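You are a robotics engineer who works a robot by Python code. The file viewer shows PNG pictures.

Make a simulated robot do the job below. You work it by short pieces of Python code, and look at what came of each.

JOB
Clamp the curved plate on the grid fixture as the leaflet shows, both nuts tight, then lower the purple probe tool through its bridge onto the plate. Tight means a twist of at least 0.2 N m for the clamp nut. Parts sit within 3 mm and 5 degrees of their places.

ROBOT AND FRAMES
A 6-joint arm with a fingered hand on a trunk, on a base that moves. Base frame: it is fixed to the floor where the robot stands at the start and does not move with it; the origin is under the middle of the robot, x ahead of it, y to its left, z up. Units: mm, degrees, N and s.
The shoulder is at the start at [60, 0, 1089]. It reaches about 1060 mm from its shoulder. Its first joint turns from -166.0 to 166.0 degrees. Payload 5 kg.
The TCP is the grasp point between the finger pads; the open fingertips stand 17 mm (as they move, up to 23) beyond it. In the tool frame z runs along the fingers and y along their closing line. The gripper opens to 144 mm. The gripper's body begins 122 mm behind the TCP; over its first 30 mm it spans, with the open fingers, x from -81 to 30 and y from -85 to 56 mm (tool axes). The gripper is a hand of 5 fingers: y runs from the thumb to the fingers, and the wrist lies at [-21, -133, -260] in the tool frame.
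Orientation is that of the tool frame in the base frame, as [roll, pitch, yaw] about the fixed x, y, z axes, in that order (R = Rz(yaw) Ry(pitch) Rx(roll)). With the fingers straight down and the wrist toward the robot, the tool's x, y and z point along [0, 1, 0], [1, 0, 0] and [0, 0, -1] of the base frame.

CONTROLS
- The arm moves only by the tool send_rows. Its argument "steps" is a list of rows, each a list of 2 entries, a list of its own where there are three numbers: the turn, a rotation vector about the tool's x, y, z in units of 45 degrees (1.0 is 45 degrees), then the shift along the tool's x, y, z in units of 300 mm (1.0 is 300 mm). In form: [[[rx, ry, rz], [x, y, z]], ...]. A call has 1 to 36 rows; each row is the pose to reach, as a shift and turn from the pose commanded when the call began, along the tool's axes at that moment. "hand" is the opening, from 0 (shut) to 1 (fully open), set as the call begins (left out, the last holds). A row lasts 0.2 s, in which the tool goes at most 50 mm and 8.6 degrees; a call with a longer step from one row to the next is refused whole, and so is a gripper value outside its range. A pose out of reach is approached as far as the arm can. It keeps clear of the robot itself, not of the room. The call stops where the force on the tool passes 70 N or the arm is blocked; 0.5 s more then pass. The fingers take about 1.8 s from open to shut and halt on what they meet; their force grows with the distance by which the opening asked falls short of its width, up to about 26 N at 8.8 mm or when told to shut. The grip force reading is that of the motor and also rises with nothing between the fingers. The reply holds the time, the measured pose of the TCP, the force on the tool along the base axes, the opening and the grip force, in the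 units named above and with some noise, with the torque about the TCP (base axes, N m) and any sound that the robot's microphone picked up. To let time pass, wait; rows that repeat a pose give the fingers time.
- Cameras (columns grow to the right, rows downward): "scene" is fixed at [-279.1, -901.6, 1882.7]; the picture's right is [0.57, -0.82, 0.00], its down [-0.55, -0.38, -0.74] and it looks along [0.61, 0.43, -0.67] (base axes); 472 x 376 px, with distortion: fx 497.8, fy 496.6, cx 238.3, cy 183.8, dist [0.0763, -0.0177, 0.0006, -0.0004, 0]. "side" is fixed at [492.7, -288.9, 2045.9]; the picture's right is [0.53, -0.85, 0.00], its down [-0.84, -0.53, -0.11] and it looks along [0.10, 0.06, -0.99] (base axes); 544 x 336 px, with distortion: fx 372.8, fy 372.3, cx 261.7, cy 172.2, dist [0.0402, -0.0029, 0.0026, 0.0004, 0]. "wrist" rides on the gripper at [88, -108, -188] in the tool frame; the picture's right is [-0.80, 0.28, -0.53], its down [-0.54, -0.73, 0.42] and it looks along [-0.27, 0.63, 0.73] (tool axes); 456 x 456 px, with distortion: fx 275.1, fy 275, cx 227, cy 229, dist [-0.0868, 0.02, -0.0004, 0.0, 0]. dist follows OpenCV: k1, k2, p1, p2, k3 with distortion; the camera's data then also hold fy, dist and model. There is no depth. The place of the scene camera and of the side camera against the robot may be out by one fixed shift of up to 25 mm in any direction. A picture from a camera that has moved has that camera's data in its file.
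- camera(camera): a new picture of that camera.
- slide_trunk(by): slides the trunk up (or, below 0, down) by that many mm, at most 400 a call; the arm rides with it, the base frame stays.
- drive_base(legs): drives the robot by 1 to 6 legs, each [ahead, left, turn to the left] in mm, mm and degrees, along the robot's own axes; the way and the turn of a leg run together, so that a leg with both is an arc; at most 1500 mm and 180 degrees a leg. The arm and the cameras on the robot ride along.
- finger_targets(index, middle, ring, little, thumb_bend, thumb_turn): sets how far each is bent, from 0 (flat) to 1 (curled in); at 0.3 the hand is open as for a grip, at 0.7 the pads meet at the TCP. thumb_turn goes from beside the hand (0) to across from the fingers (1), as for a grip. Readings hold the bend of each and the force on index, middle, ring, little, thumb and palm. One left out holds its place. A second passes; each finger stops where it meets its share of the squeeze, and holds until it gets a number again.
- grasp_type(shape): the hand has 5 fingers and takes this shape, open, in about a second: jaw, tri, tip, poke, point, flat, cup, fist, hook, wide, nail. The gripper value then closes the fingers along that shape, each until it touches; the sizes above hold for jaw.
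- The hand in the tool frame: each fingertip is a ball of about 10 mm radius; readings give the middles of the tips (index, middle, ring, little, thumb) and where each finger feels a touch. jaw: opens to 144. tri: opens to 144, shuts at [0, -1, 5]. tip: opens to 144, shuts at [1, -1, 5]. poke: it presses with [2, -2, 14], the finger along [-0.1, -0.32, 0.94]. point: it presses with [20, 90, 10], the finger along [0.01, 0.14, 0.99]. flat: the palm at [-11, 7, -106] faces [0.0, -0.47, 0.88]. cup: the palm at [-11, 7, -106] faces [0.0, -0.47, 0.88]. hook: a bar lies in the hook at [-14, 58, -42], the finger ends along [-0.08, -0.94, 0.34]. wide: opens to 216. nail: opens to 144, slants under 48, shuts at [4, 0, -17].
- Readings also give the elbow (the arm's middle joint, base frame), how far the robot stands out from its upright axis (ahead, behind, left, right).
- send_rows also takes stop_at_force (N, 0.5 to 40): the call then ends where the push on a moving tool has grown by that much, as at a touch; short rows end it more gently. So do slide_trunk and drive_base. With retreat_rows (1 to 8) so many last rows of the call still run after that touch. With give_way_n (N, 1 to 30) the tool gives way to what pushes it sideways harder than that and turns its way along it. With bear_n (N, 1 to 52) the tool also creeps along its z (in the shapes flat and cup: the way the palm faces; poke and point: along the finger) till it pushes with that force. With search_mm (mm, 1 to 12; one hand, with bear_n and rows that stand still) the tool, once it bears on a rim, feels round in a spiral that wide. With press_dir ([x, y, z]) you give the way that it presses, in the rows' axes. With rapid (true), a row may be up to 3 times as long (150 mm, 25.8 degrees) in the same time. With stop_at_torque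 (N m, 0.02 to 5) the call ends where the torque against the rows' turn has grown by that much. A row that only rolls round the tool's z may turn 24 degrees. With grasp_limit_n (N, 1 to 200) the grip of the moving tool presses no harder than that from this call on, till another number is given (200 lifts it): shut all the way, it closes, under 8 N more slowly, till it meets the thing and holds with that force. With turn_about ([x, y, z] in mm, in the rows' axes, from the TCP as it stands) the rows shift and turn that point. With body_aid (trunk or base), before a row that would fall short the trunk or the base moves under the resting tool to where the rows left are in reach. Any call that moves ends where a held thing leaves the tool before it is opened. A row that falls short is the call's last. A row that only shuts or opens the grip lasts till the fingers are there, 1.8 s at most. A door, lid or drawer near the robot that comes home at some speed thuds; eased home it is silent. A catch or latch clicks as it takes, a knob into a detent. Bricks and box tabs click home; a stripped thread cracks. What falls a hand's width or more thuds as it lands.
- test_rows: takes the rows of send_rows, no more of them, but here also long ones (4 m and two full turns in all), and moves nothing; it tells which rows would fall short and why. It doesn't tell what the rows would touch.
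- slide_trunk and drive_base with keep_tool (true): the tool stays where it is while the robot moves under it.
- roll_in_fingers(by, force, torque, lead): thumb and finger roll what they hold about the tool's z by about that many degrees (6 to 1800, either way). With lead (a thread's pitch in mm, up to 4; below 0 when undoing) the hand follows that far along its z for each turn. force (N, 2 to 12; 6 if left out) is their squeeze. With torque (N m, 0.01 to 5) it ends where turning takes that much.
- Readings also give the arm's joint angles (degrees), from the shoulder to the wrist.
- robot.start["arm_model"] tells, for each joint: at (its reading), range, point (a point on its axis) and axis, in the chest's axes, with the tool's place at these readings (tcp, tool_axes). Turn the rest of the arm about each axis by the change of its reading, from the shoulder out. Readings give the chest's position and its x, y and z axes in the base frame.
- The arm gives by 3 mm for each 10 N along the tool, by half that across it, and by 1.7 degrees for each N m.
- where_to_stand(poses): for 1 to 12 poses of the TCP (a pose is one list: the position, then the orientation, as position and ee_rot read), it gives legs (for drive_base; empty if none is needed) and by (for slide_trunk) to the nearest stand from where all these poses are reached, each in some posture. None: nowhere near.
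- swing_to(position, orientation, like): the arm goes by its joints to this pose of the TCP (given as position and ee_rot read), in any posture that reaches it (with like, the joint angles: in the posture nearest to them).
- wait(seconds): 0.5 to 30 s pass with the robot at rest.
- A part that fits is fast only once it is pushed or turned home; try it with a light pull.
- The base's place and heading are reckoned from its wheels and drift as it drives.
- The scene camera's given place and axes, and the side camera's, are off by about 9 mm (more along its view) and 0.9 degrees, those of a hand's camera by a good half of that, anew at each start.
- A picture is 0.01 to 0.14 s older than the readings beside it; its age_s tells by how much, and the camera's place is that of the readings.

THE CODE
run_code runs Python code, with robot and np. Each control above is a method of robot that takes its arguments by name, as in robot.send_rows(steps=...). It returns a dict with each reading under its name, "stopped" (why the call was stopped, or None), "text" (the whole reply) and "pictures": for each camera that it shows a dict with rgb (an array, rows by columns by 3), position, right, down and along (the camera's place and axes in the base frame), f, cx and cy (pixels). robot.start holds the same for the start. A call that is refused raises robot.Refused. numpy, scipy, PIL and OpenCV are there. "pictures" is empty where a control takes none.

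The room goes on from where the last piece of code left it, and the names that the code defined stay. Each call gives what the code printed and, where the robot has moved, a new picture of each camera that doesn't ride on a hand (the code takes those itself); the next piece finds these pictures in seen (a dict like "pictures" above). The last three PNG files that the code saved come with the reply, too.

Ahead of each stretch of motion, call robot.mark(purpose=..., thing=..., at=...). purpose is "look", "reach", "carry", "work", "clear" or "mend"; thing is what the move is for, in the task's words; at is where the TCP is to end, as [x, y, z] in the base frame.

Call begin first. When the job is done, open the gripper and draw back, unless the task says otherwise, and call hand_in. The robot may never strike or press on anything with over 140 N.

Request:
begin()

```text
The code runs in /workdir/runs/start0.
time_s: 0.0
position: [186.3, -317.5, 1131.8]
ee_rot: [180.0, 0.1, 90.0]
contact_force: [0.0, -0.3, -0.5]
ft_torque: [0.0, 0.0, -0.03]
gripper_width: 143.7
gripper_force: 0.1
shape: jaw
bend: [0.3, 0.3, 0.3, 0.3, 0.3, 0.97]
finger forces: [0.0, 0.0, 0.0, 0.1, 0.1, 0.0]
fingertips: [[9.7, 80.7, 5.3], [-16.3, 82.6, 6.7], [-39.1, 82.7, -0.7], [-61.3, 80.1, -25.2], [0.3, -82.8, 3.1]]
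joint angles: [91.1, -17.9, 0.0, 119.6, 7.8, 97.6, -127.7]
elbow: [58.4, 70.8, 1436.3]
trunk travel left (down, up): [-498.0, 92.0]
robot x, y, heading: [-1.9, -0.8, -0.2]
stands out: [319.0, 319.0, 319.0, 406.0]
chest position: [-0.5, -0.0, 1088.3]
chest axes: [[1.0, 0.0, 0.0003], [0.0, 1.0, 0.0002], [-0.0003, -0.0002, 1.0]]
at 0 s; pictures: scene, side
```

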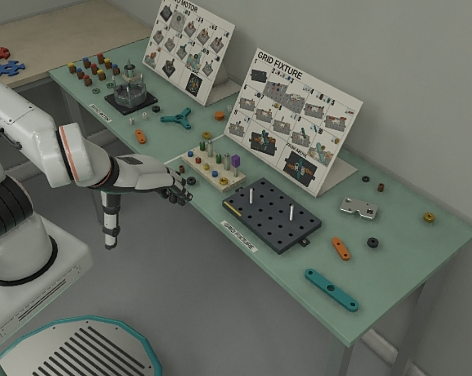

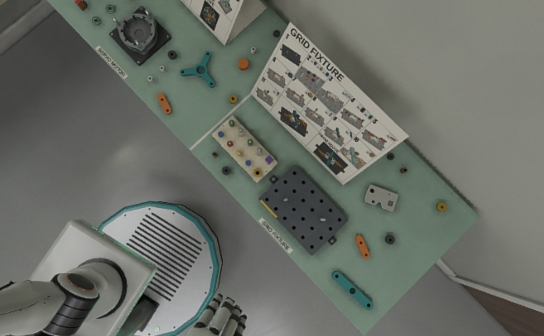

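```python
import numpy as np, cv2, json
from PIL import Image
s=robot.start
for k,v in s.items():
    if k!='pictures': print(k, v)
for k,p in s['pictures'].items():
    print(k,{a:(b if a!='rgb' else b.shape) for a,b in p.items()})
def up(rgb,box,k,name):
    x0,y0,x1,y1=box
    im=Image.fromarray(rgb[y0:y1,x0:x1]).resize(((x1-x0)*k,(y1-y0)*k),Image.LANCZOS); im.save(name)
up(s['pictures']['scene']['rgb'],(150,30,472,340),4,'a.png')
up(s['pictures']['side']['rgb'],(180,10,490,336),4,'b.png')
w=robot.camera(camera='wrist')
print({a:(b if a!='rgb' else b.shape) for a,b in w['pictures']['wrist'].items()})
up(w['pictures']['wrist']['rgb'],(0,0,456,456),2,'c.png')
```

```text
stopped None
text time_s: 0.0
position: [186.3, -317.5, 1131.8]
ee_rot: [180.0, 0.1, 90.0]
contact_force: [0.0, -0.3, -0.5]
ft_torque: [0.0, 0.0, -0.03]
gripper_width: 143.7
gripper_force: 0.1
shape: jaw
bend: [0.3, 0.3, 0.3, 0.3, 0.3, 0.97]
finger forces: [0.0, 0.0, 0.0, 0.1, 0.1, 0.0]
fingertips: [[9.7, 80.7, 5.3], [-16.3, 82.6, 6.7], [-39.1, 82.7, -0.7], [-61.3, 80.1, -25.2], [0.3, -82.8, 3.1]]
joint angles: [91.1, -17.9, 0.0, 119.6, 7.8, 97.6, -127.7]
elbow: [58.4, 70.8, 1436.3]
trunk travel left (down, up): [-498.0, 92.0]
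robot x, y, heading: [-1.9, -0.8, -0.2]
stands out: [319.0, 319.0, 319.0, 406.0]
chest position: [-0.5, -0.0, 1088.3]
chest axes: [[1.0, 0.0, 0.0003], [0.0, 1.0, 0.0002], [-0.0003, -0.0002, 1.0]]
time_s 0.0
position [186.3, -317.5, 1131.8]
ee_rot [180.0, 0.1, 90.0]
contact_force [0.0, -0.3, -0.5]
ft_torque [0.0, 0.0, -0.03]
gripper_width 143.7
gripper_force 0.1
shape jaw
bend [0.3, 0.3, 0.3, 0.3, 0.3, 0.97]
finger forces [0.0, 0.0, 0.0, 0.1, 0.1, 0.0]
fingertips [[9.7, 80.7, 5.3], [-16.3, 82.6, 6.7], [-39.1, 82.7, -0.7], [-61.3, 80.1, -25.2], [0.3, -82.8, 3.1]]
joint angles [91.1, -17.9, 0.0, 119.6, 7.8, 97.6, -127.7]
elbow [58.4, 70.8, 1436.3]
trunk travel left (down, up) [-498.0, 92.0]
robot x, y, heading [-1.9, -0.8, -0.2]
stands out [319.0, 319.0, 319.0, 406.0]
chest position [-0.5, -0.0, 1088.3]
chest axes [[1.0, 0.0, 0.0003], [0.0, 1.0, 0.0002], [-0.0003, -0.0002, 1.0]]
arm_model {'at': [91.12, -17.87, 0.0, 119.59, 7.78, 97.56, -127.69], 'range': [[-164.0, 164.0], [-84.0, 118.0], [0.0, 0.0], [2.0, 147.0], [-164.0, 164.0], [-164.0, 164.0], [-172.0, 172.0]], 'point': [[60.2, 0.2, -171.4], [60.3, 0.2, 0.2], [61.0, 32.8, 101.2], [61.8, 71.6, 348.9], [59.1, -64.9, 360.6], [53.8, -338.0, 304.0], [95.9, -338.1, 248.0]], 'axis': [[-0.0003, -0.0002, -1.0], [0.9998, -0.0195, -0.0003], [0.0, 0.0, 0.0], [0.9998, -0.0195, -0.0003], [-0.0191, -0.979, -0.2029], [0.8478, -0.5302, 0.0131], [0.6016, -0.001, -0.7988]], 'slides': [False, False, False, False, False, False, False], 'tcp': [187.1, -317.0, 43.7], 'tool_axes': [[0.0009, 1.0, -0.0006], [1.0, -0.0009, -0.0002], [-0.0002, -0.0006, -1.0]]}
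scene {'position': array([-279.1, -901.6, 1882.7]), 'right': array([ 0.5739, -0.8189,  0.    ]), 'down': array([-0.5472, -0.3834, -0.744 ]), 'along': array([ 0.6093,  0.427 , -0.6681]), 'f': 497.8, 'cx': 238.3, 'cy': 183.8, 'fy': 496.6, 'dist': array([ 0.0763, -0.0177,  0.0006, -0.0004,  0.    ]), 'model': 'radial', 'age_s': 0.127, 'rgb': (376, 472, 3)}
wrist {'position': array([  79.5, -228.7, 1318.5]), 'right': array([ 0.2828, -0.7965,  0.5345]), 'down': array([-0.7256, -0.5421, -0.4237]), 'along': array([ 0.6273, -0.268 , -0.7312]), 'f': 275.1, 'cx': 227.0, 'cy': 229.0, 'fy': 275.0, 'dist': array([-0.0868,  0.02  , -0.0004,  0.    ,  0.    ]), 'model': 'radial', 'age_s': 0.098, 'rgb': (456, 456, 3)}
side {'position': array([ 492.7, -288.9, 2045.9]), 'right': array([ 0.534 , -0.8455,  0.    ]), 'down': array([-0.8401, -0.5306, -0.1127]), 'along': array([ 0.0953,  0.0602, -0.9936]), 'f': 372.8, 'cx': 261.7, 'cy': 172.2, 'fy': 372.3, 'dist': array([ 0.0402, -0.0029,  0.0026,  0.0004,  0.    ]), 'model': 'radial', 'age_s': 0.117, 'rgb': (336, 544, 3)}
{'position': array([  79.5, -228.7, 1318.5]), 'right': array([ 0.2828, -0.7965,  0.5345]), 'down': array([-0.7256, -0.5421, -0.4237]), 'along': array([ 0.6273, -0.268 , -0.7312]), 'f': 275.1, 'cx': 227.0, 'cy': 229.0, 'fy': 275.0, 'dist': array([-0.0868,  0.02  , -0.0004,  0.    ,  0.    ]), 'model': 'radial', 'age_s': 0.098, 'rgb': (456, 456, 3)}
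at 0 s; pictures: a.png, b.png, c.png
```

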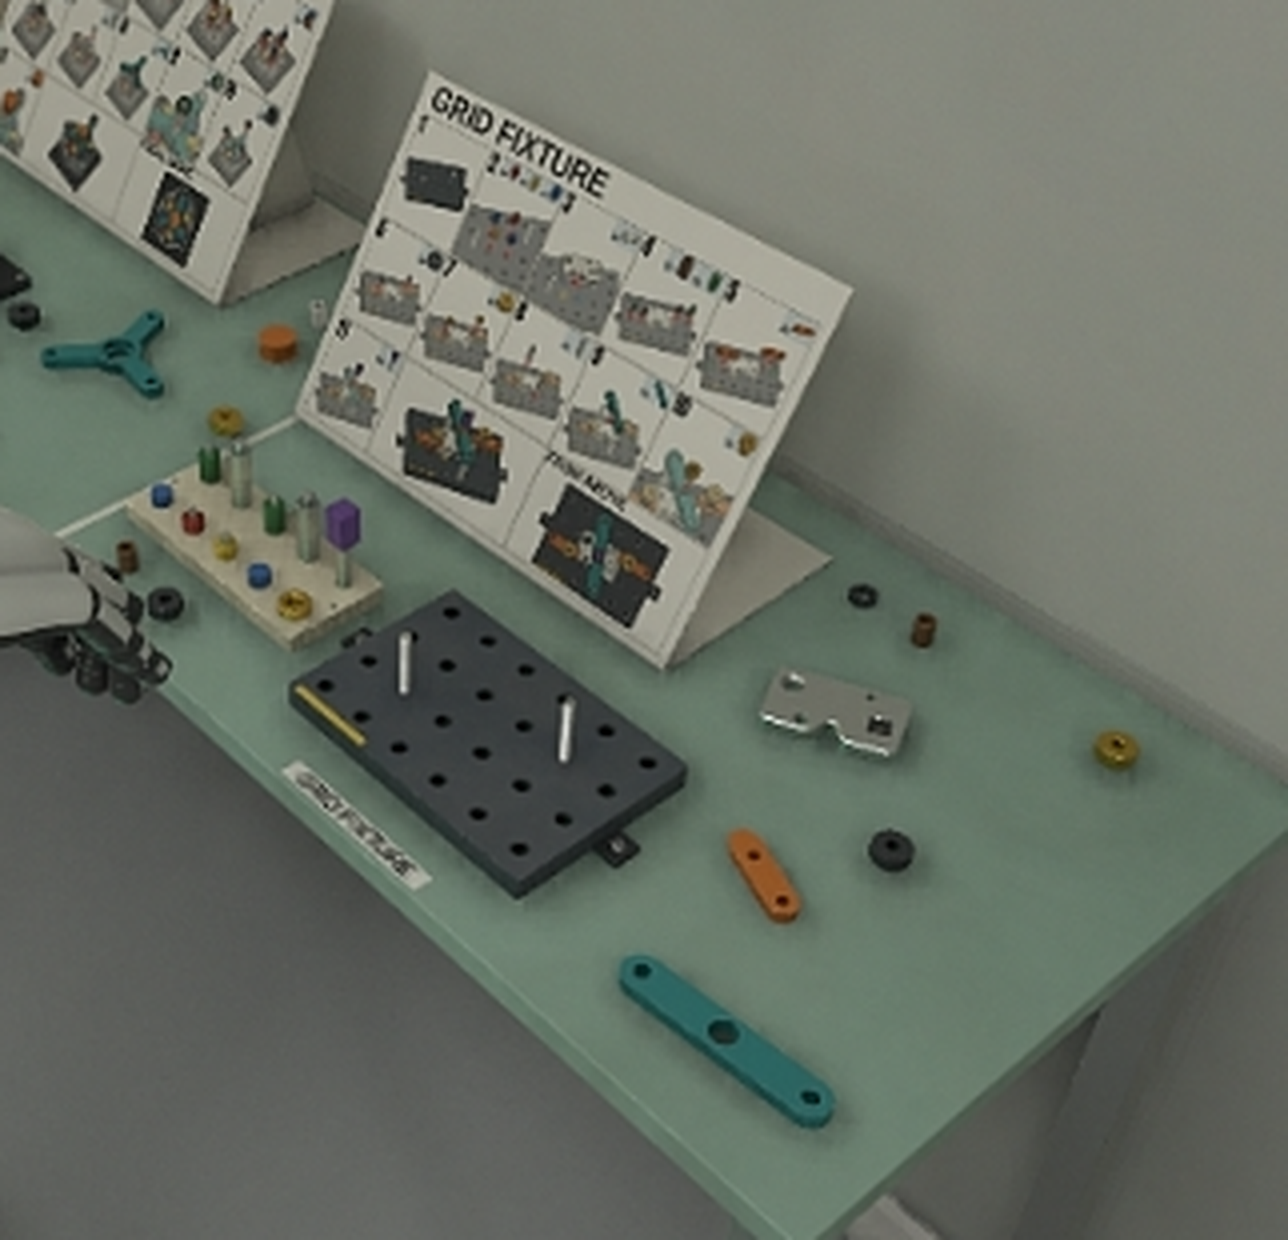

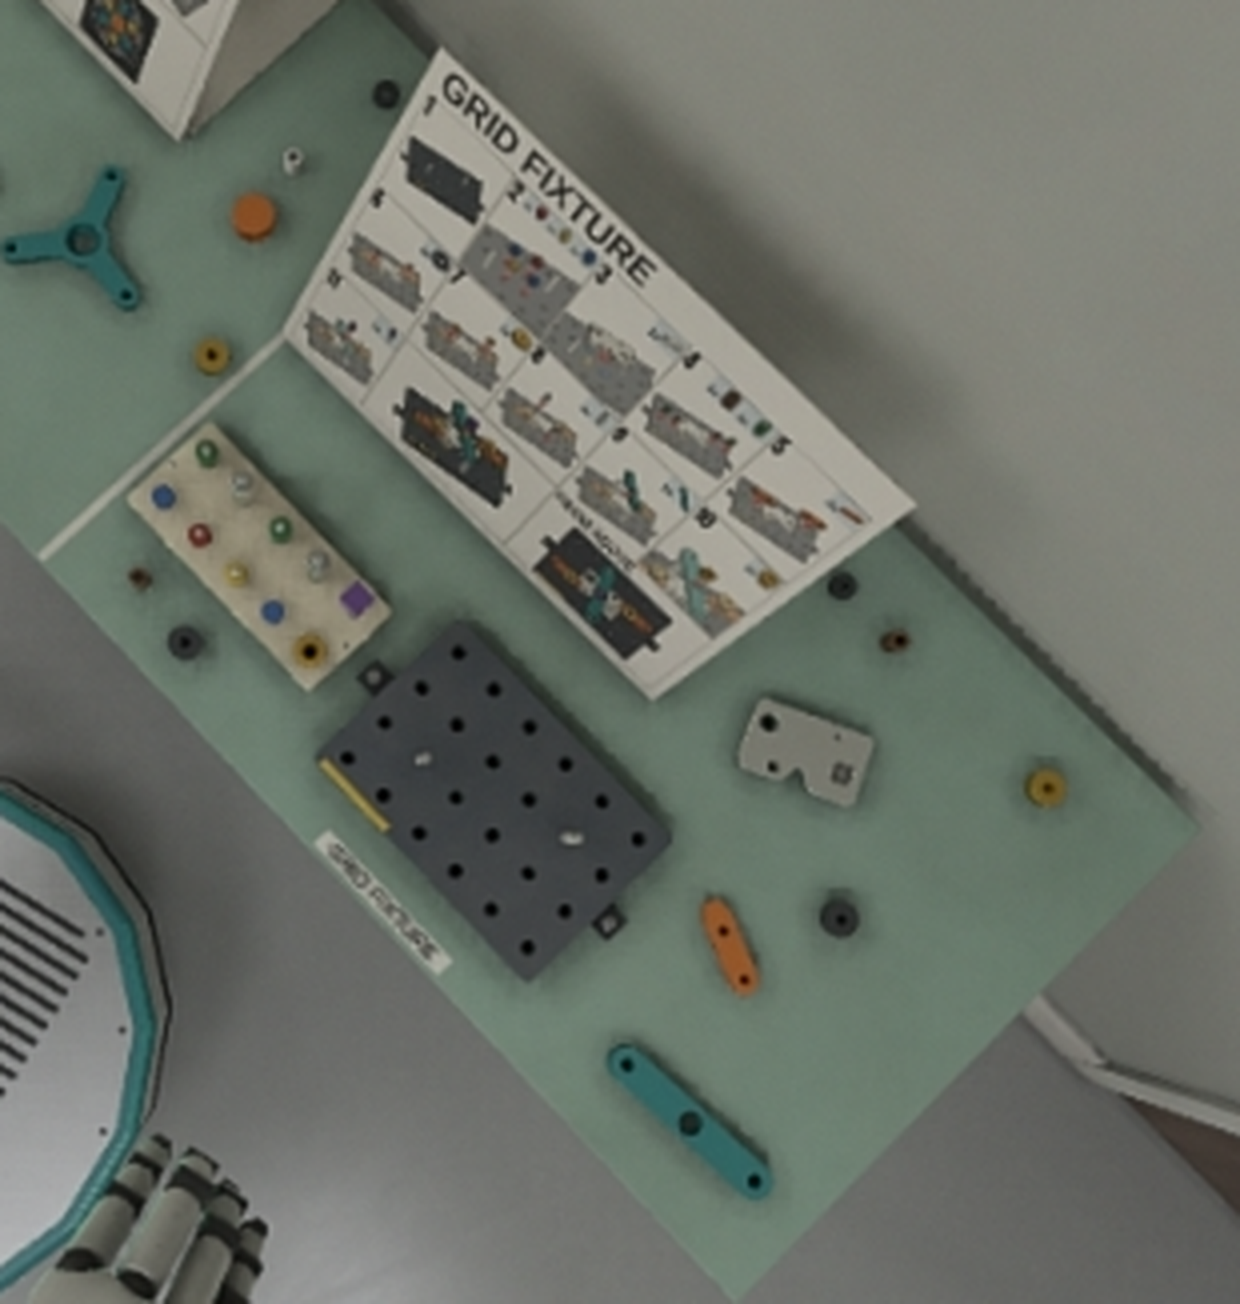

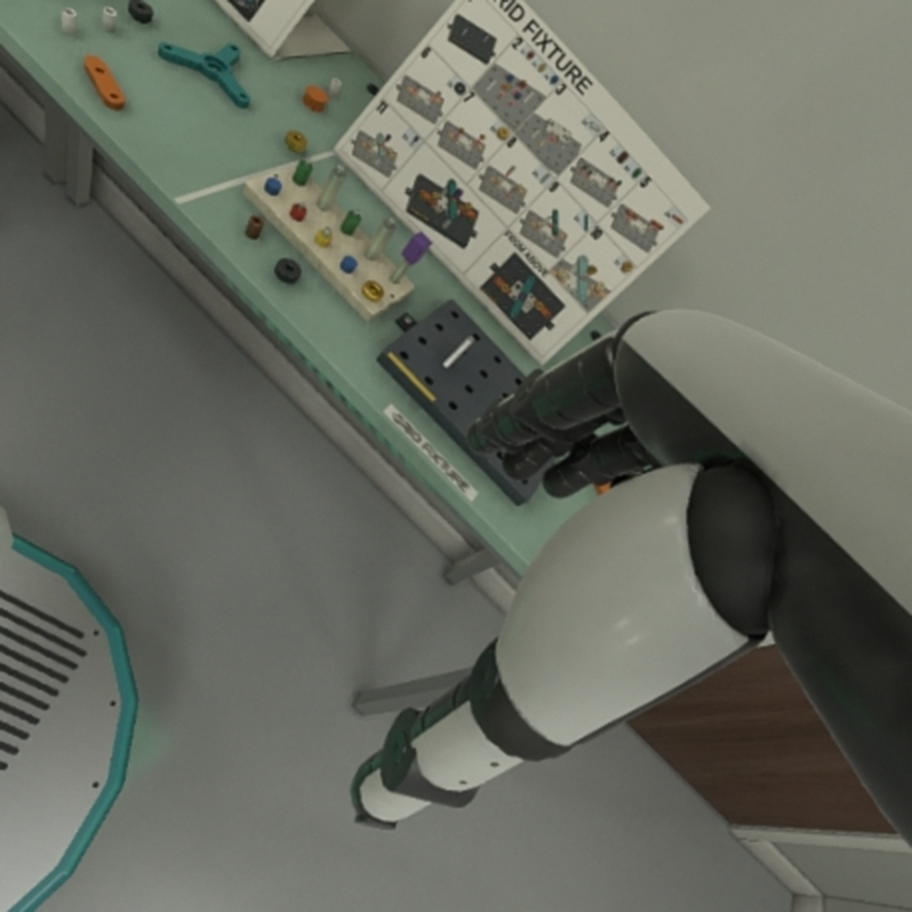

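```python
from scipy.spatial.transform import Rotation as Rot
from scipy.optimize import least_squares
def Rc(p): return np.array([p['right'],p['down'],p['along']])
def Kc(p): return np.array([[p['f'],0,p['cx']],[0,p['fy'],p['cy']],[0,0,1.]])
def ray(p,uv):
    n=cv2.undistortPointsIter(np.array(uv,float).reshape(-1,1,2),Kc(p),np.array(p['dist'],float),None,None,(3,50,1e-9)).reshape(-1,2)
    d=np.c_[n,np.ones(len(n))]@Rc(p)
    d/=np.linalg.norm(d,axis=1)[:,None]
    return d if len(d)>1 else d[0]
def proj(p,X):
    X=np.array(X,float).reshape(-1,3)
    c=(X-p['position'])@Rc(p).T
    x=c[:,0]/c[:,2];y=c[:,1]/c[:,2];k1,k2,p1,p2,k3=p['dist'];r2=x*x+y*y
    f=1+k1*r2+k2*r2*r2+k3*r2**3
    xd=x*f+2*p1*x*y+p2*(r2+2*x*x); yd=y*f+p1*(r2+2*y*y)+2*p2*x*y
    return np.c_[p['f']*xd+p['cx'],p['fy']*yd+p['cy']]
def onz(p,uv,z):
    d=np.atleast_2d(ray(p,uv)); t=(z-p['position'][2])/d[:,2]
    r=p['position']+d*t[:,None]
    return r if len(r)>1 else r[0]
def tri(obs):
    A=np.zeros((3,3));b=np.zeros(3)
    for p,uv in obs:
        d=ray(p,uv);M=np.eye(3)-np.outer(d,d);A+=M;b+=M@p['position']
    X=np.linalg.solve(A,b)
    return X,[np.round(proj(p,X)[0]-uv,1) for p,uv in obs]
def shot(cam,n=6):
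    ps=[robot.camera(camera=cam)['pictures'][cam] for i in range(n)]
    p=dict(ps[-1]); p['rgb']=np.clip(np.mean([q['rgb'].astype(float) for q in ps],0)+.5,0,255).astype(np.uint8)
    for k in ['position','right','down','along']: p[k]=np.mean([q[k] for q in ps],0)
    return p
SC0=shot('scene',10);SD0=shot('side',10);W0=shot('wrist',10)
def A(u,v): return ((u+.5)/4-.5+150,(v+.5)/4-.5+30)
def B(u,v): return ((u+.5)/4-.5+180,(v+.5)/4-.5+10)
def C(u,v): return ((u+.5)/2-.5,(v+.5)/2-.5)
pts={'leafTL':(A(430,71),B(441,47),None),'leafTR':(A(853,290),B(916,505),C(710,207)),'leafBL':(A(296,412),B(283,337),C(335,152)),'leafBR':(A(663,668),B(653,699),C(541,363)),
'holeFL':(A(325,685),B(347,758),None),'holeFR':(A(519,849),B(527,947),None),'holeBL':(A(451,612),B(458,653),C(454,314)),'holeBR':(A(648,763),B(638,839),None),
'bridge_c':(A(723,1031),B(690,1123),None),'nutgold':(A(1117,744),B(1047,788),None),'rackgold':(A(294,602),B(310,651),C(373,290)),'blue1':(A(162,494),B(163,497),C(273,185)),'tablecorner':(A(808,1245),B(736,1300),None),'tableback':(A(1290,815),B(1199,828),None),'tape':(A(55,535),B(41,557),C(177,201))}
for k,(a,b,c) in pts.items():
    o=[(SC0,a),(SD0,b)]
    X,e=tri(o); print(k,X.round(1),e, (tri(o+[(W0,c)])[0].round(1),tri(o+[(W0,c)])[1]) if c else '')
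up(SC0['rgb'],(215,40,370,205),8,'a.png')
up(SD0['rgb'],(245,15,415,190),7,'b.png')
up(W0['rgb'],(160,0,360,190),6,'c.png')
```

```text
leafTL [ 951.6  -97.7 1144.4] [array([-3.7,  0.4]), array([ 4.7, -0.6])] 
leafTR [ 858.9 -502.9 1134.9] [array([-4.6,  1.4]), array([ 5.5, -0.5])] (array([ 860.7, -504.1, 1129.5]), [array([-4.2,  2.9]), array([ 5.4, -0.4]), array([ 0.5, -1.8])])
leafBL [806.9 -63.4 885.2] [array([-4.,  0.]), array([ 4.2, -0.3])] (array([810.3, -61.2, 873.3]), [array([-3.8,  2.2]), array([ 4.3, -0.4]), array([ 0.3, -2.8])])
leafBR [ 716.9 -465.2  871.8] [array([-4.3,  0.6]), array([ 4.2, -0.2])] (array([ 717.6, -465.6,  865.8]), [array([-4.3,  2. ]), array([ 3.9, -0.2]), array([ 0.6, -1.4])])
holeFL [ 546.6 -284.2  890.8] [array([-3.6,  0.1]), array([ 3.4, -0.3])] 
holeFR [ 498.2 -477.3  883.7] [array([-3.9,  0.3]), array([ 3.4, -0.2])] 
holeBL [ 662.7 -315.   891.2] [array([-3.9,  0.3]), array([ 3.8, -0.3])] (array([ 663.4, -314.8,  883.3]), [array([-3.9,  2.1]), array([ 3.6, -0.2]), array([ 0.7, -2.1])])
holeBR [ 614.7 -508.4  884.3] [array([-4.3,  0.6]), array([ 3.9, -0.2])] 
bridge_c [ 452.4 -651.7  872.1] [array([-4.3,  0.5]), array([3.6, 0. ])] 
nutgold [ 821.2 -760.1  875.5] [array([-5.9,  1.4]), array([5.8, 0. ])] 
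rackgold [ 601.4 -216.1  896.4] [array([-3.6,  0.1]), array([ 3.4, -0.3])] (array([ 601.9, -215. ,  887.3]), [array([-3.7,  2.1]), array([ 3.2, -0.3]), array([ 0.9, -2.5])])
blue1 [642.7 -54.9 900.1] [array([-3.7, -0.2]), array([ 3.7, -0.3])] (array([644.2, -52.6, 890.4]), [array([-3.7,  1.7]), array([ 3.6, -0.4]), array([ 0.6, -2.6])])
tablecorner [ 359.7 -752.4  855.2] [array([-5.4,  0.6]), array([4.2, 0.2])] 
tableback [ 861.4 -880.1  845. ] [array([-3.5,  0.9]), array([3.4, 0. ])] 
tape [557.3  -6.4 894.8] [array([-6.5, -0.7]), array([ 6.5, -0.4])] (array([558.5,   3.1, 872.6]), [array([-7.7,  3.4]), array([ 5.4, -1.1]), array([ 4.1, -4.5])])
at 0 s; pictures: a.png, b.png, c.png
```

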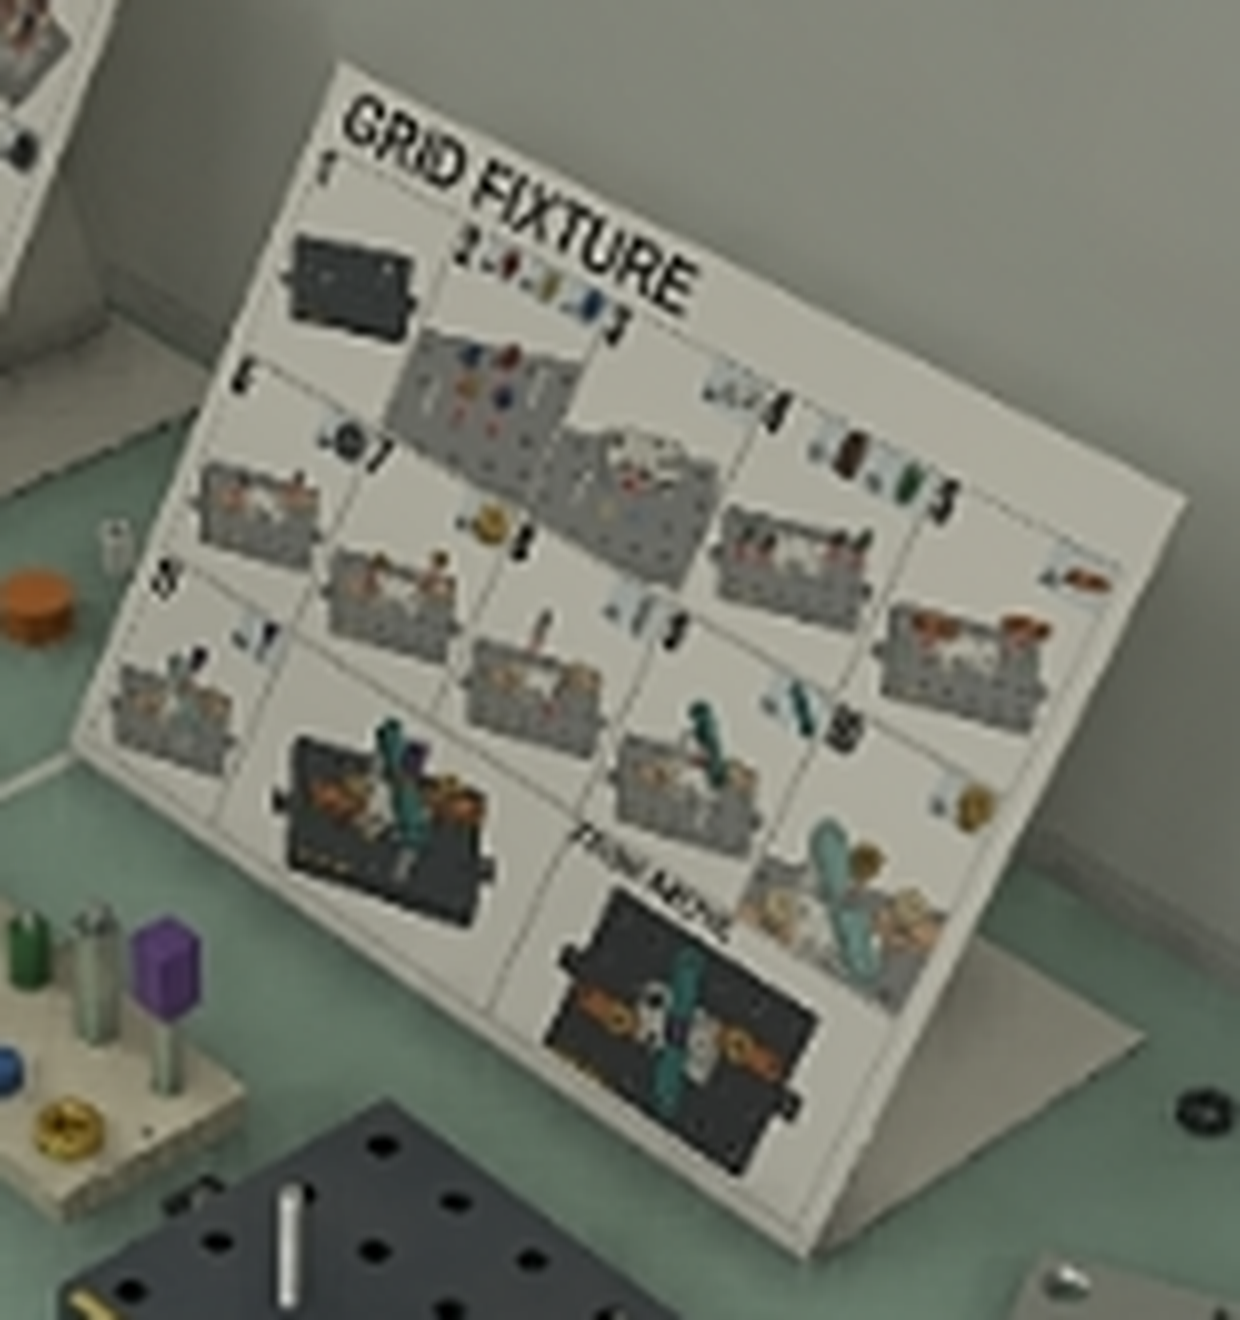

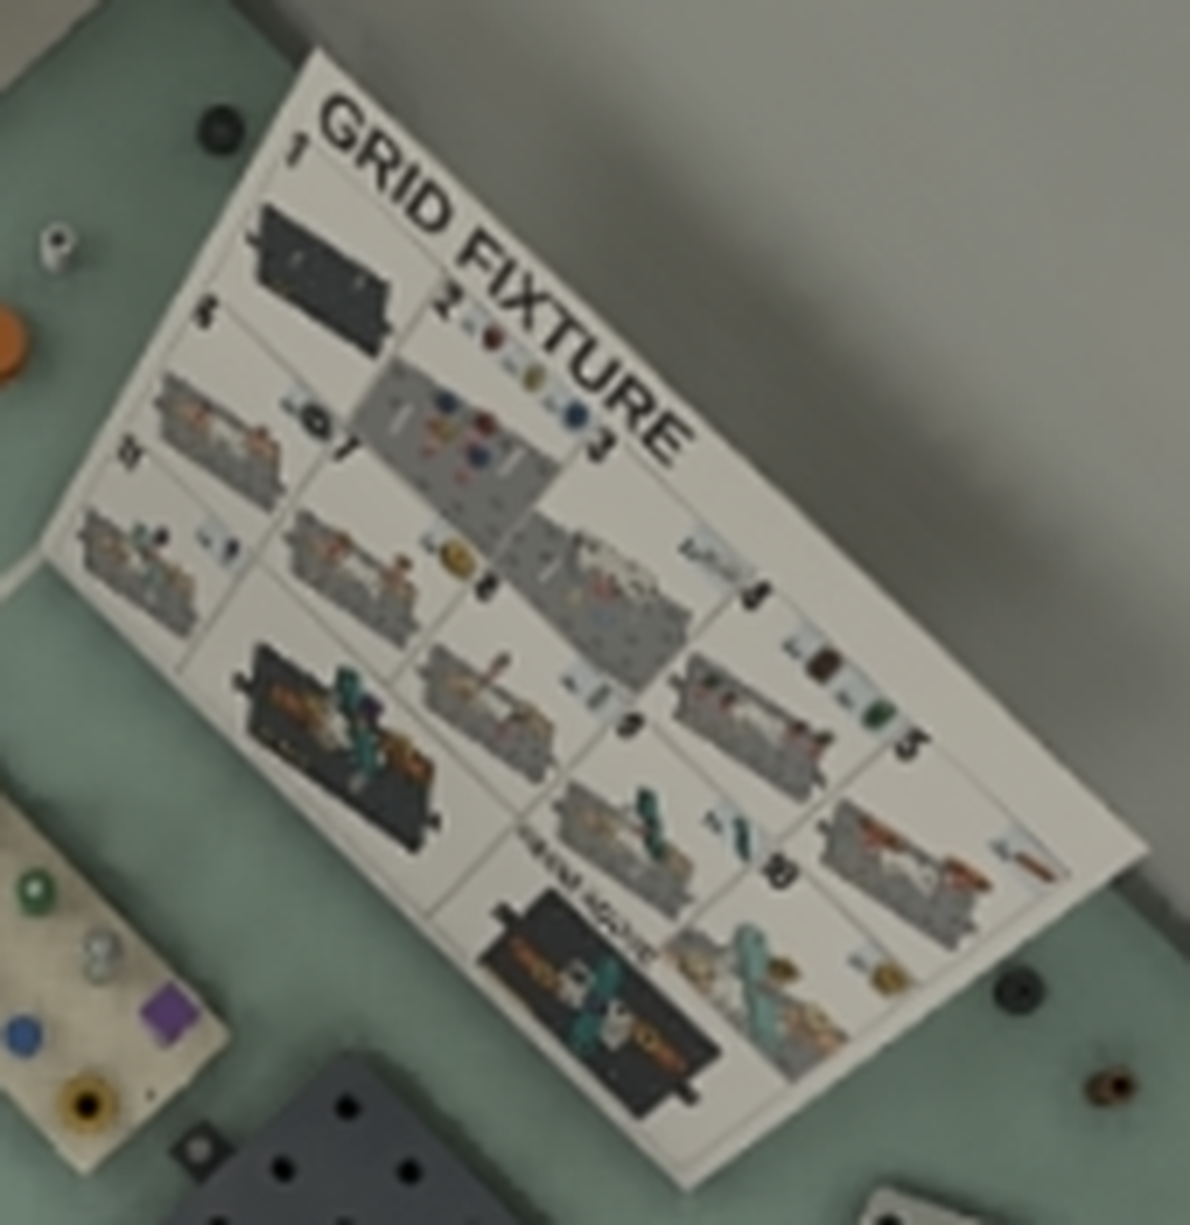

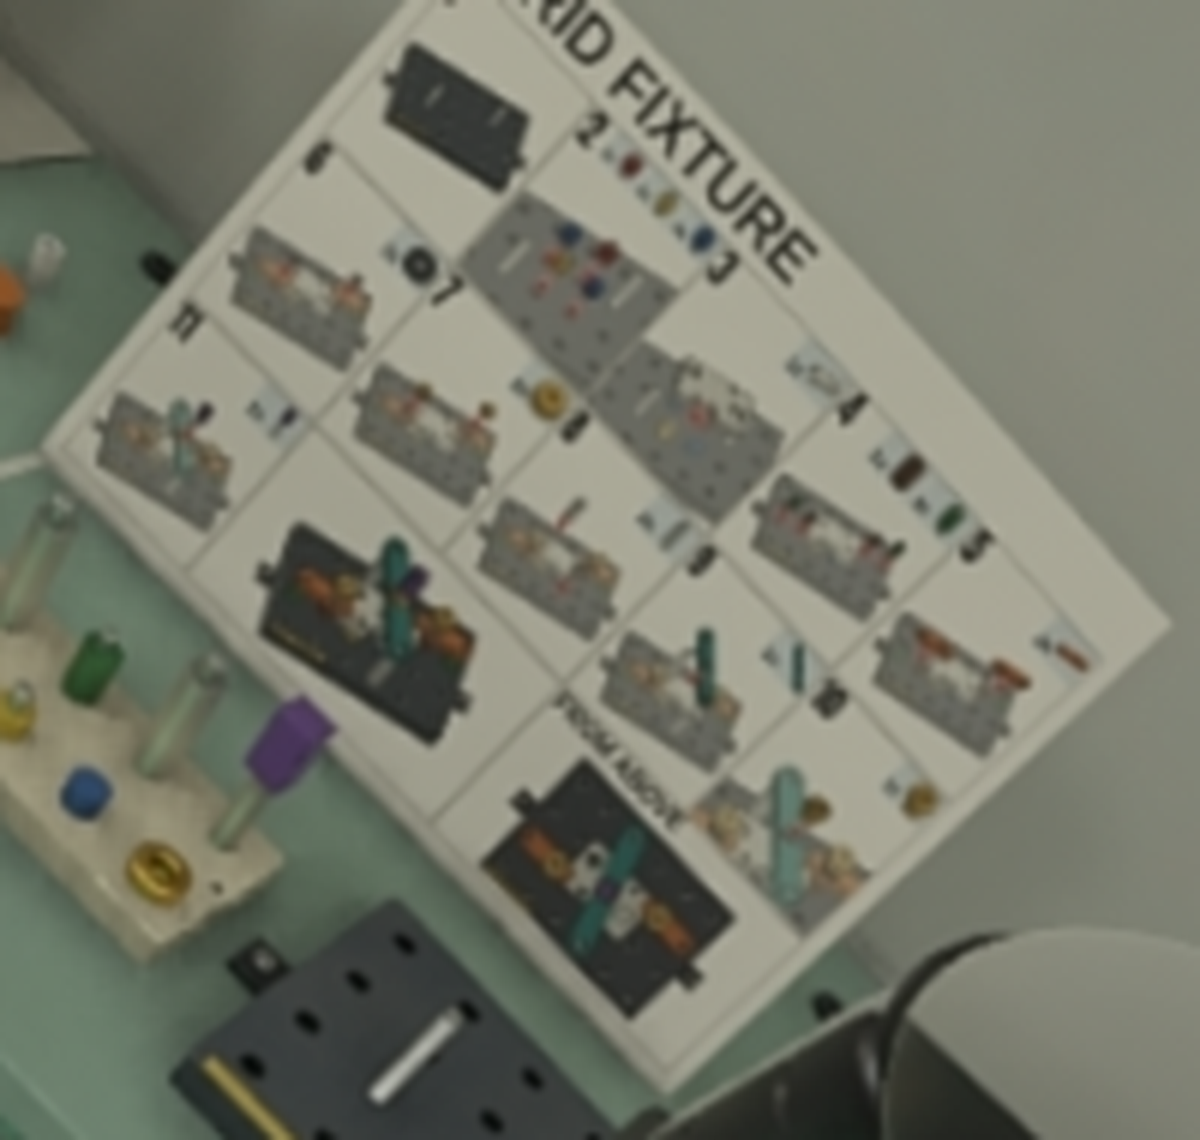

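```python
up(SC0['rgb'],(40,30,250,200),6,'a.png')
up(SD0['rgb'],(50,0,290,190),5,'b.png')
up(W0['rgb'],(0,0,220,170),6,'c.png')
```

```text
at 0 s; pictures: a.png, b.png, c.png
```

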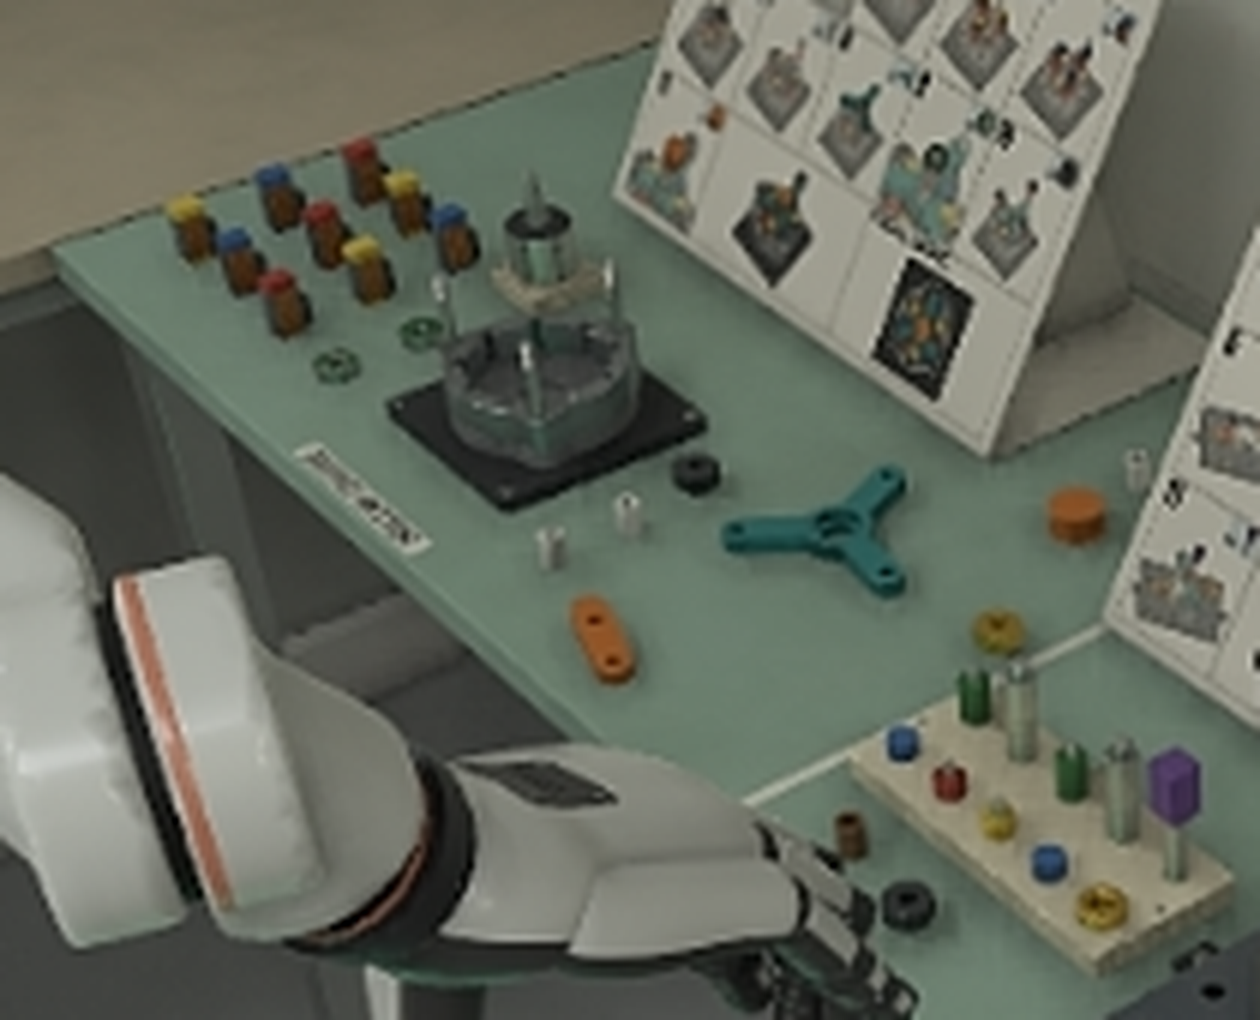

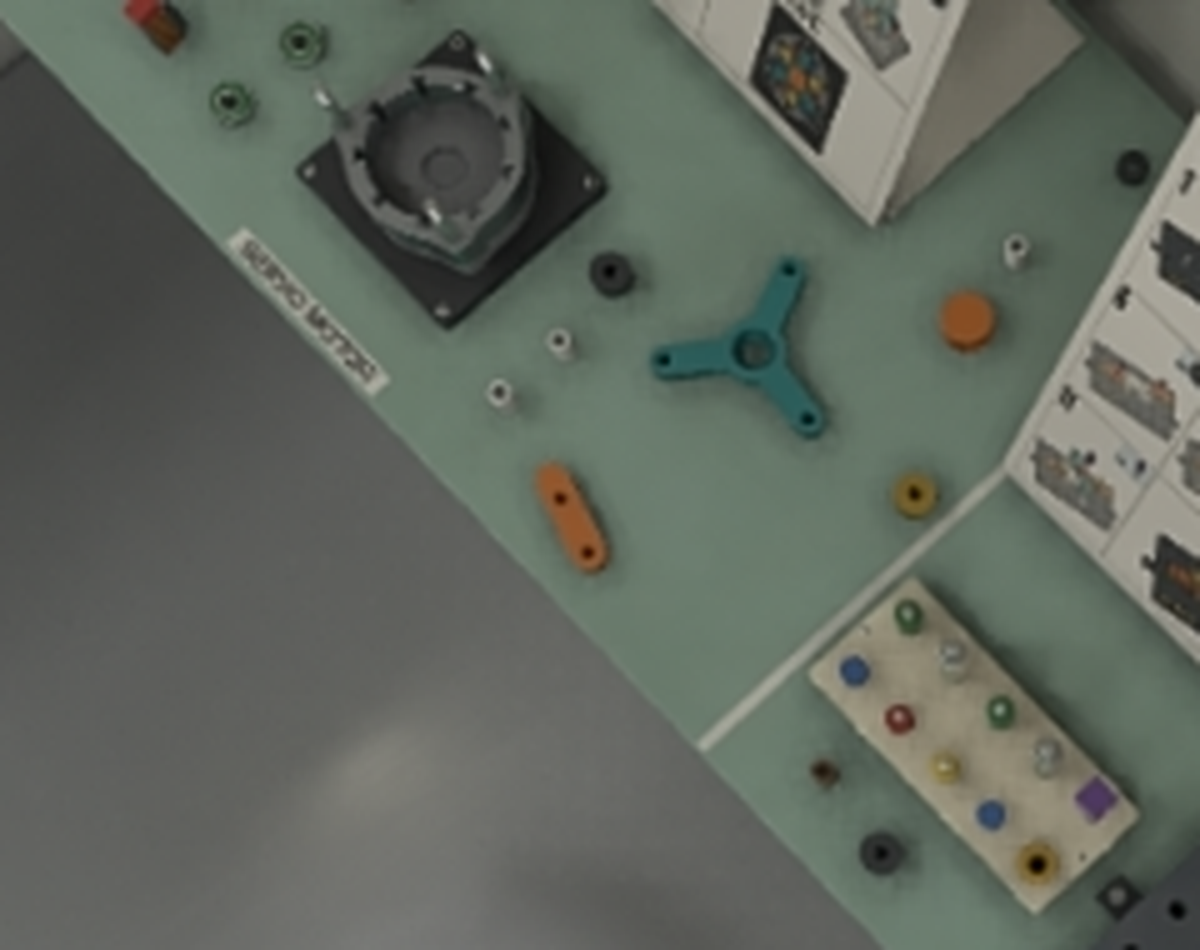

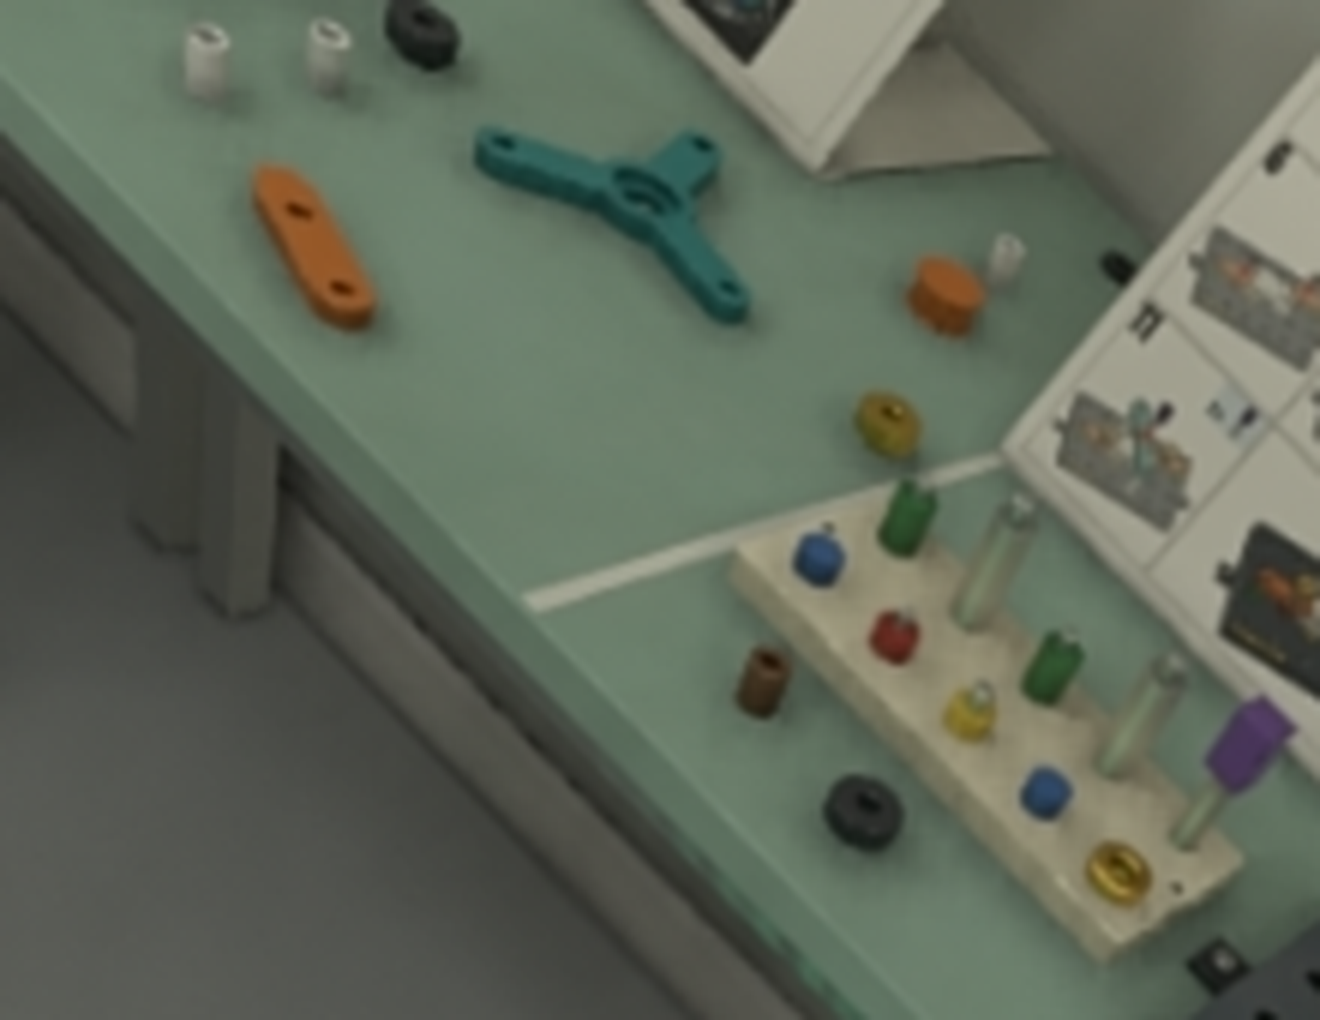

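```python
def A2(u,v): return ((u+.5)/6-.5+40,(v+.5)/6-.5+30)
def B2(u,v): return ((u+.5)/5-.5+50,(v+.5)/5-.5+0)
def C2(u,v): return ((u+.5)/6-.5,(v+.5)/6-.5)
P={k:v for k,v in pts.items() if k not in('tape','tablecorner','tableback')}
P.update({'clamp2_h1':(A2(596,620),B2(560,498),C2(299,210)),'clamp2_h2':(A2(612,661),B2(588,552),C2(342,288)),
'nut1':(A2(998,626),B2(914,493),C2(891,411)),'blk1':(A2(908,900),B2(881,853),C2(868,801)),'sp1':(A2(850,820),B2(822,771),C2(770,659)),
'star1':(A2(735,530),B2(663,359),C2(503,143)),'star2':(A2(886,474),B2(790,269),C2(702,145)),'star3':(A2(884,573),B2(808,418),C2(731,287)),
'leaf2BR':(A2(988,459),B2(875,225),C2(820,178)),'wash2':(None,B2(1132,167),C2(1120,268)),
'clamp1_h1':(A(754,855),B(723,931),None),'clamp1_h2':(A(782,901),B(744,980),None),'br1':(A(641,971),B(627,1065),None),'br2':(A(811,1098),B(754,1181),None),
'wash1':(A(862,594),B(842,586),None),'sp2':(A(925,620),B(900,640),None),'plate_h':(A(793,682),B(768,722),None),'plate_sq':(A(880,724),B(842,772),None),'blk2':(A(892,845),B(841,919),None),
'probe':(A2(1175,762),B2(1096,798),C2(1266,718))})
names=list(P); cams0=[SC0,SD0,W0]
def adj(p,d):
    q=dict(p); R=Rot.from_rotvec(np.radians(d[3:6])).as_matrix()
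    q['position']=p['position']+d[:3]
    for k in['right','down','along']: q[k]=R@p[k]
    return q
X0=np.array([tri([(c,u) for c,u in zip(cams0,P[n]) if u is not None])[0] for n in names])
def res(x):
    cs=[adj(c,x[6*i:6*i+6]) for i,c in enumerate(cams0)]; X=x[18:].reshape(-1,3); r=[]
    for n,Xi in zip(names,X):
        for c,u in zip(cs,P[n]):
            if u is not None: r+=list((proj(c,Xi)[0]-u)/0.4)
    for i,(a,b) in enumerate([(12,.6),(12,.6),(3,.3)]): r+=list(x[6*i:6*i+3]/a)+list(x[6*i+3:6*i+6]/b)
    g=lambda n:X[names.index(n)]
    for grp in (['holeFL','holeFR','holeBL','holeBR'],['clamp1_h1','clamp1_h2','clamp2_h1','clamp2_h2'],['nut1','nutgold'],['wash1','wash2'],['sp1','sp2'],['leafBL','leafBR','leaf2BR']):
        z=np.array([g(n)[2] for n in grp]); r+=list((z-z.mean())/.5)
    return np.array(r)
sol=least_squares(res,np.r_[np.zeros(18),X0.ravel()],loss='soft_l1')
print(sol.x[:18].reshape(3,6).round(2),np.sqrt(np.mean(sol.fun**2)))
M0=dict(zip(names,sol.x[18:].reshape(-1,3)))
for n in names: print(n,M0[n].round(1))
SCa,SDa,W0a=[adj(c,sol.x[6*i:6*i+6]) for i,c in enumerate(cams0)]
print(np.linalg.norm(M0['holeFL']-M0['holeFR']),np.linalg.norm(M0['holeFL']-M0['holeBL']))
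zt=M0['leafBL'][2]
print('table',onz(SDa,[B(736,1300),B(1199,828),B(41,557)],zt).round())
```

```text
[[ -4.62  -0.03 -12.34   0.16   0.17   0.13]
 [  0.65  11.28   4.8   -1.04  -0.22  -0.74]
 [  0.23  -0.52   0.26  -0.15   0.18   0.08]] 0.4254407958331542
leafTL [ 961.9  -94.9 1124.8]
leafTR [ 860.3 -507.1 1124. ]
leafBL [814.8 -62.1 859.6]
leafBR [ 716.5 -469.8  859.5]
holeFL [ 546.5 -286.2  874.3]
holeFR [ 494.3 -482.   874.2]
holeBL [ 663.8 -318.   874.3]
holeBR [ 611.8 -513.7  874.2]
bridge_c [ 446.2 -657.3  866.2]
nutgold [ 816.3 -767.4  870.8]
rackgold [ 602.7 -217.2  877.3]
blue1 [647.  -52.9 878.4]
clamp2_h1 [646.2 172.8 864.2]
clamp2_h2 [624.5 138.2 864.1]
nut1 [768.2 -21.3 870.8]
blk1 [ 557.5 -128.6  869.8]
sp1 [582.2 -69.8 876.6]
star1 [758.7 165.8 866.6]
star2 [853.6 128.9 867.8]
star3 [774.5  64.4 867.7]
leaf2BR [911.9  97.6 859.5]
wash2 [1036.7  -24.1  860.2]
clamp1_h1 [ 586.3 -608.1  864.1]
clamp1_h2 [ 561.8 -640.6  864.1]
br1 [ 458.1 -594.4  865.5]
br2 [ 434.7 -720.9  864. ]
wash1 [ 875.3 -554.5  860.2]
sp2 [ 856.2 -610.5  876.5]
plate_h [ 747.2 -557.1  868.7]
plate_sq [ 743.2 -626.   868.7]
blk2 [ 642.1 -680.   869.7]
probe [ 649.2 -229.7  943.6]
202.65823556326018 121.53545706345577
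table [[ 352. -753.  860.]
 [ 854. -888.  860.]
 [ 556.    8.  860.]]
at 0 s; pictures: none, as the robot has not moved
```

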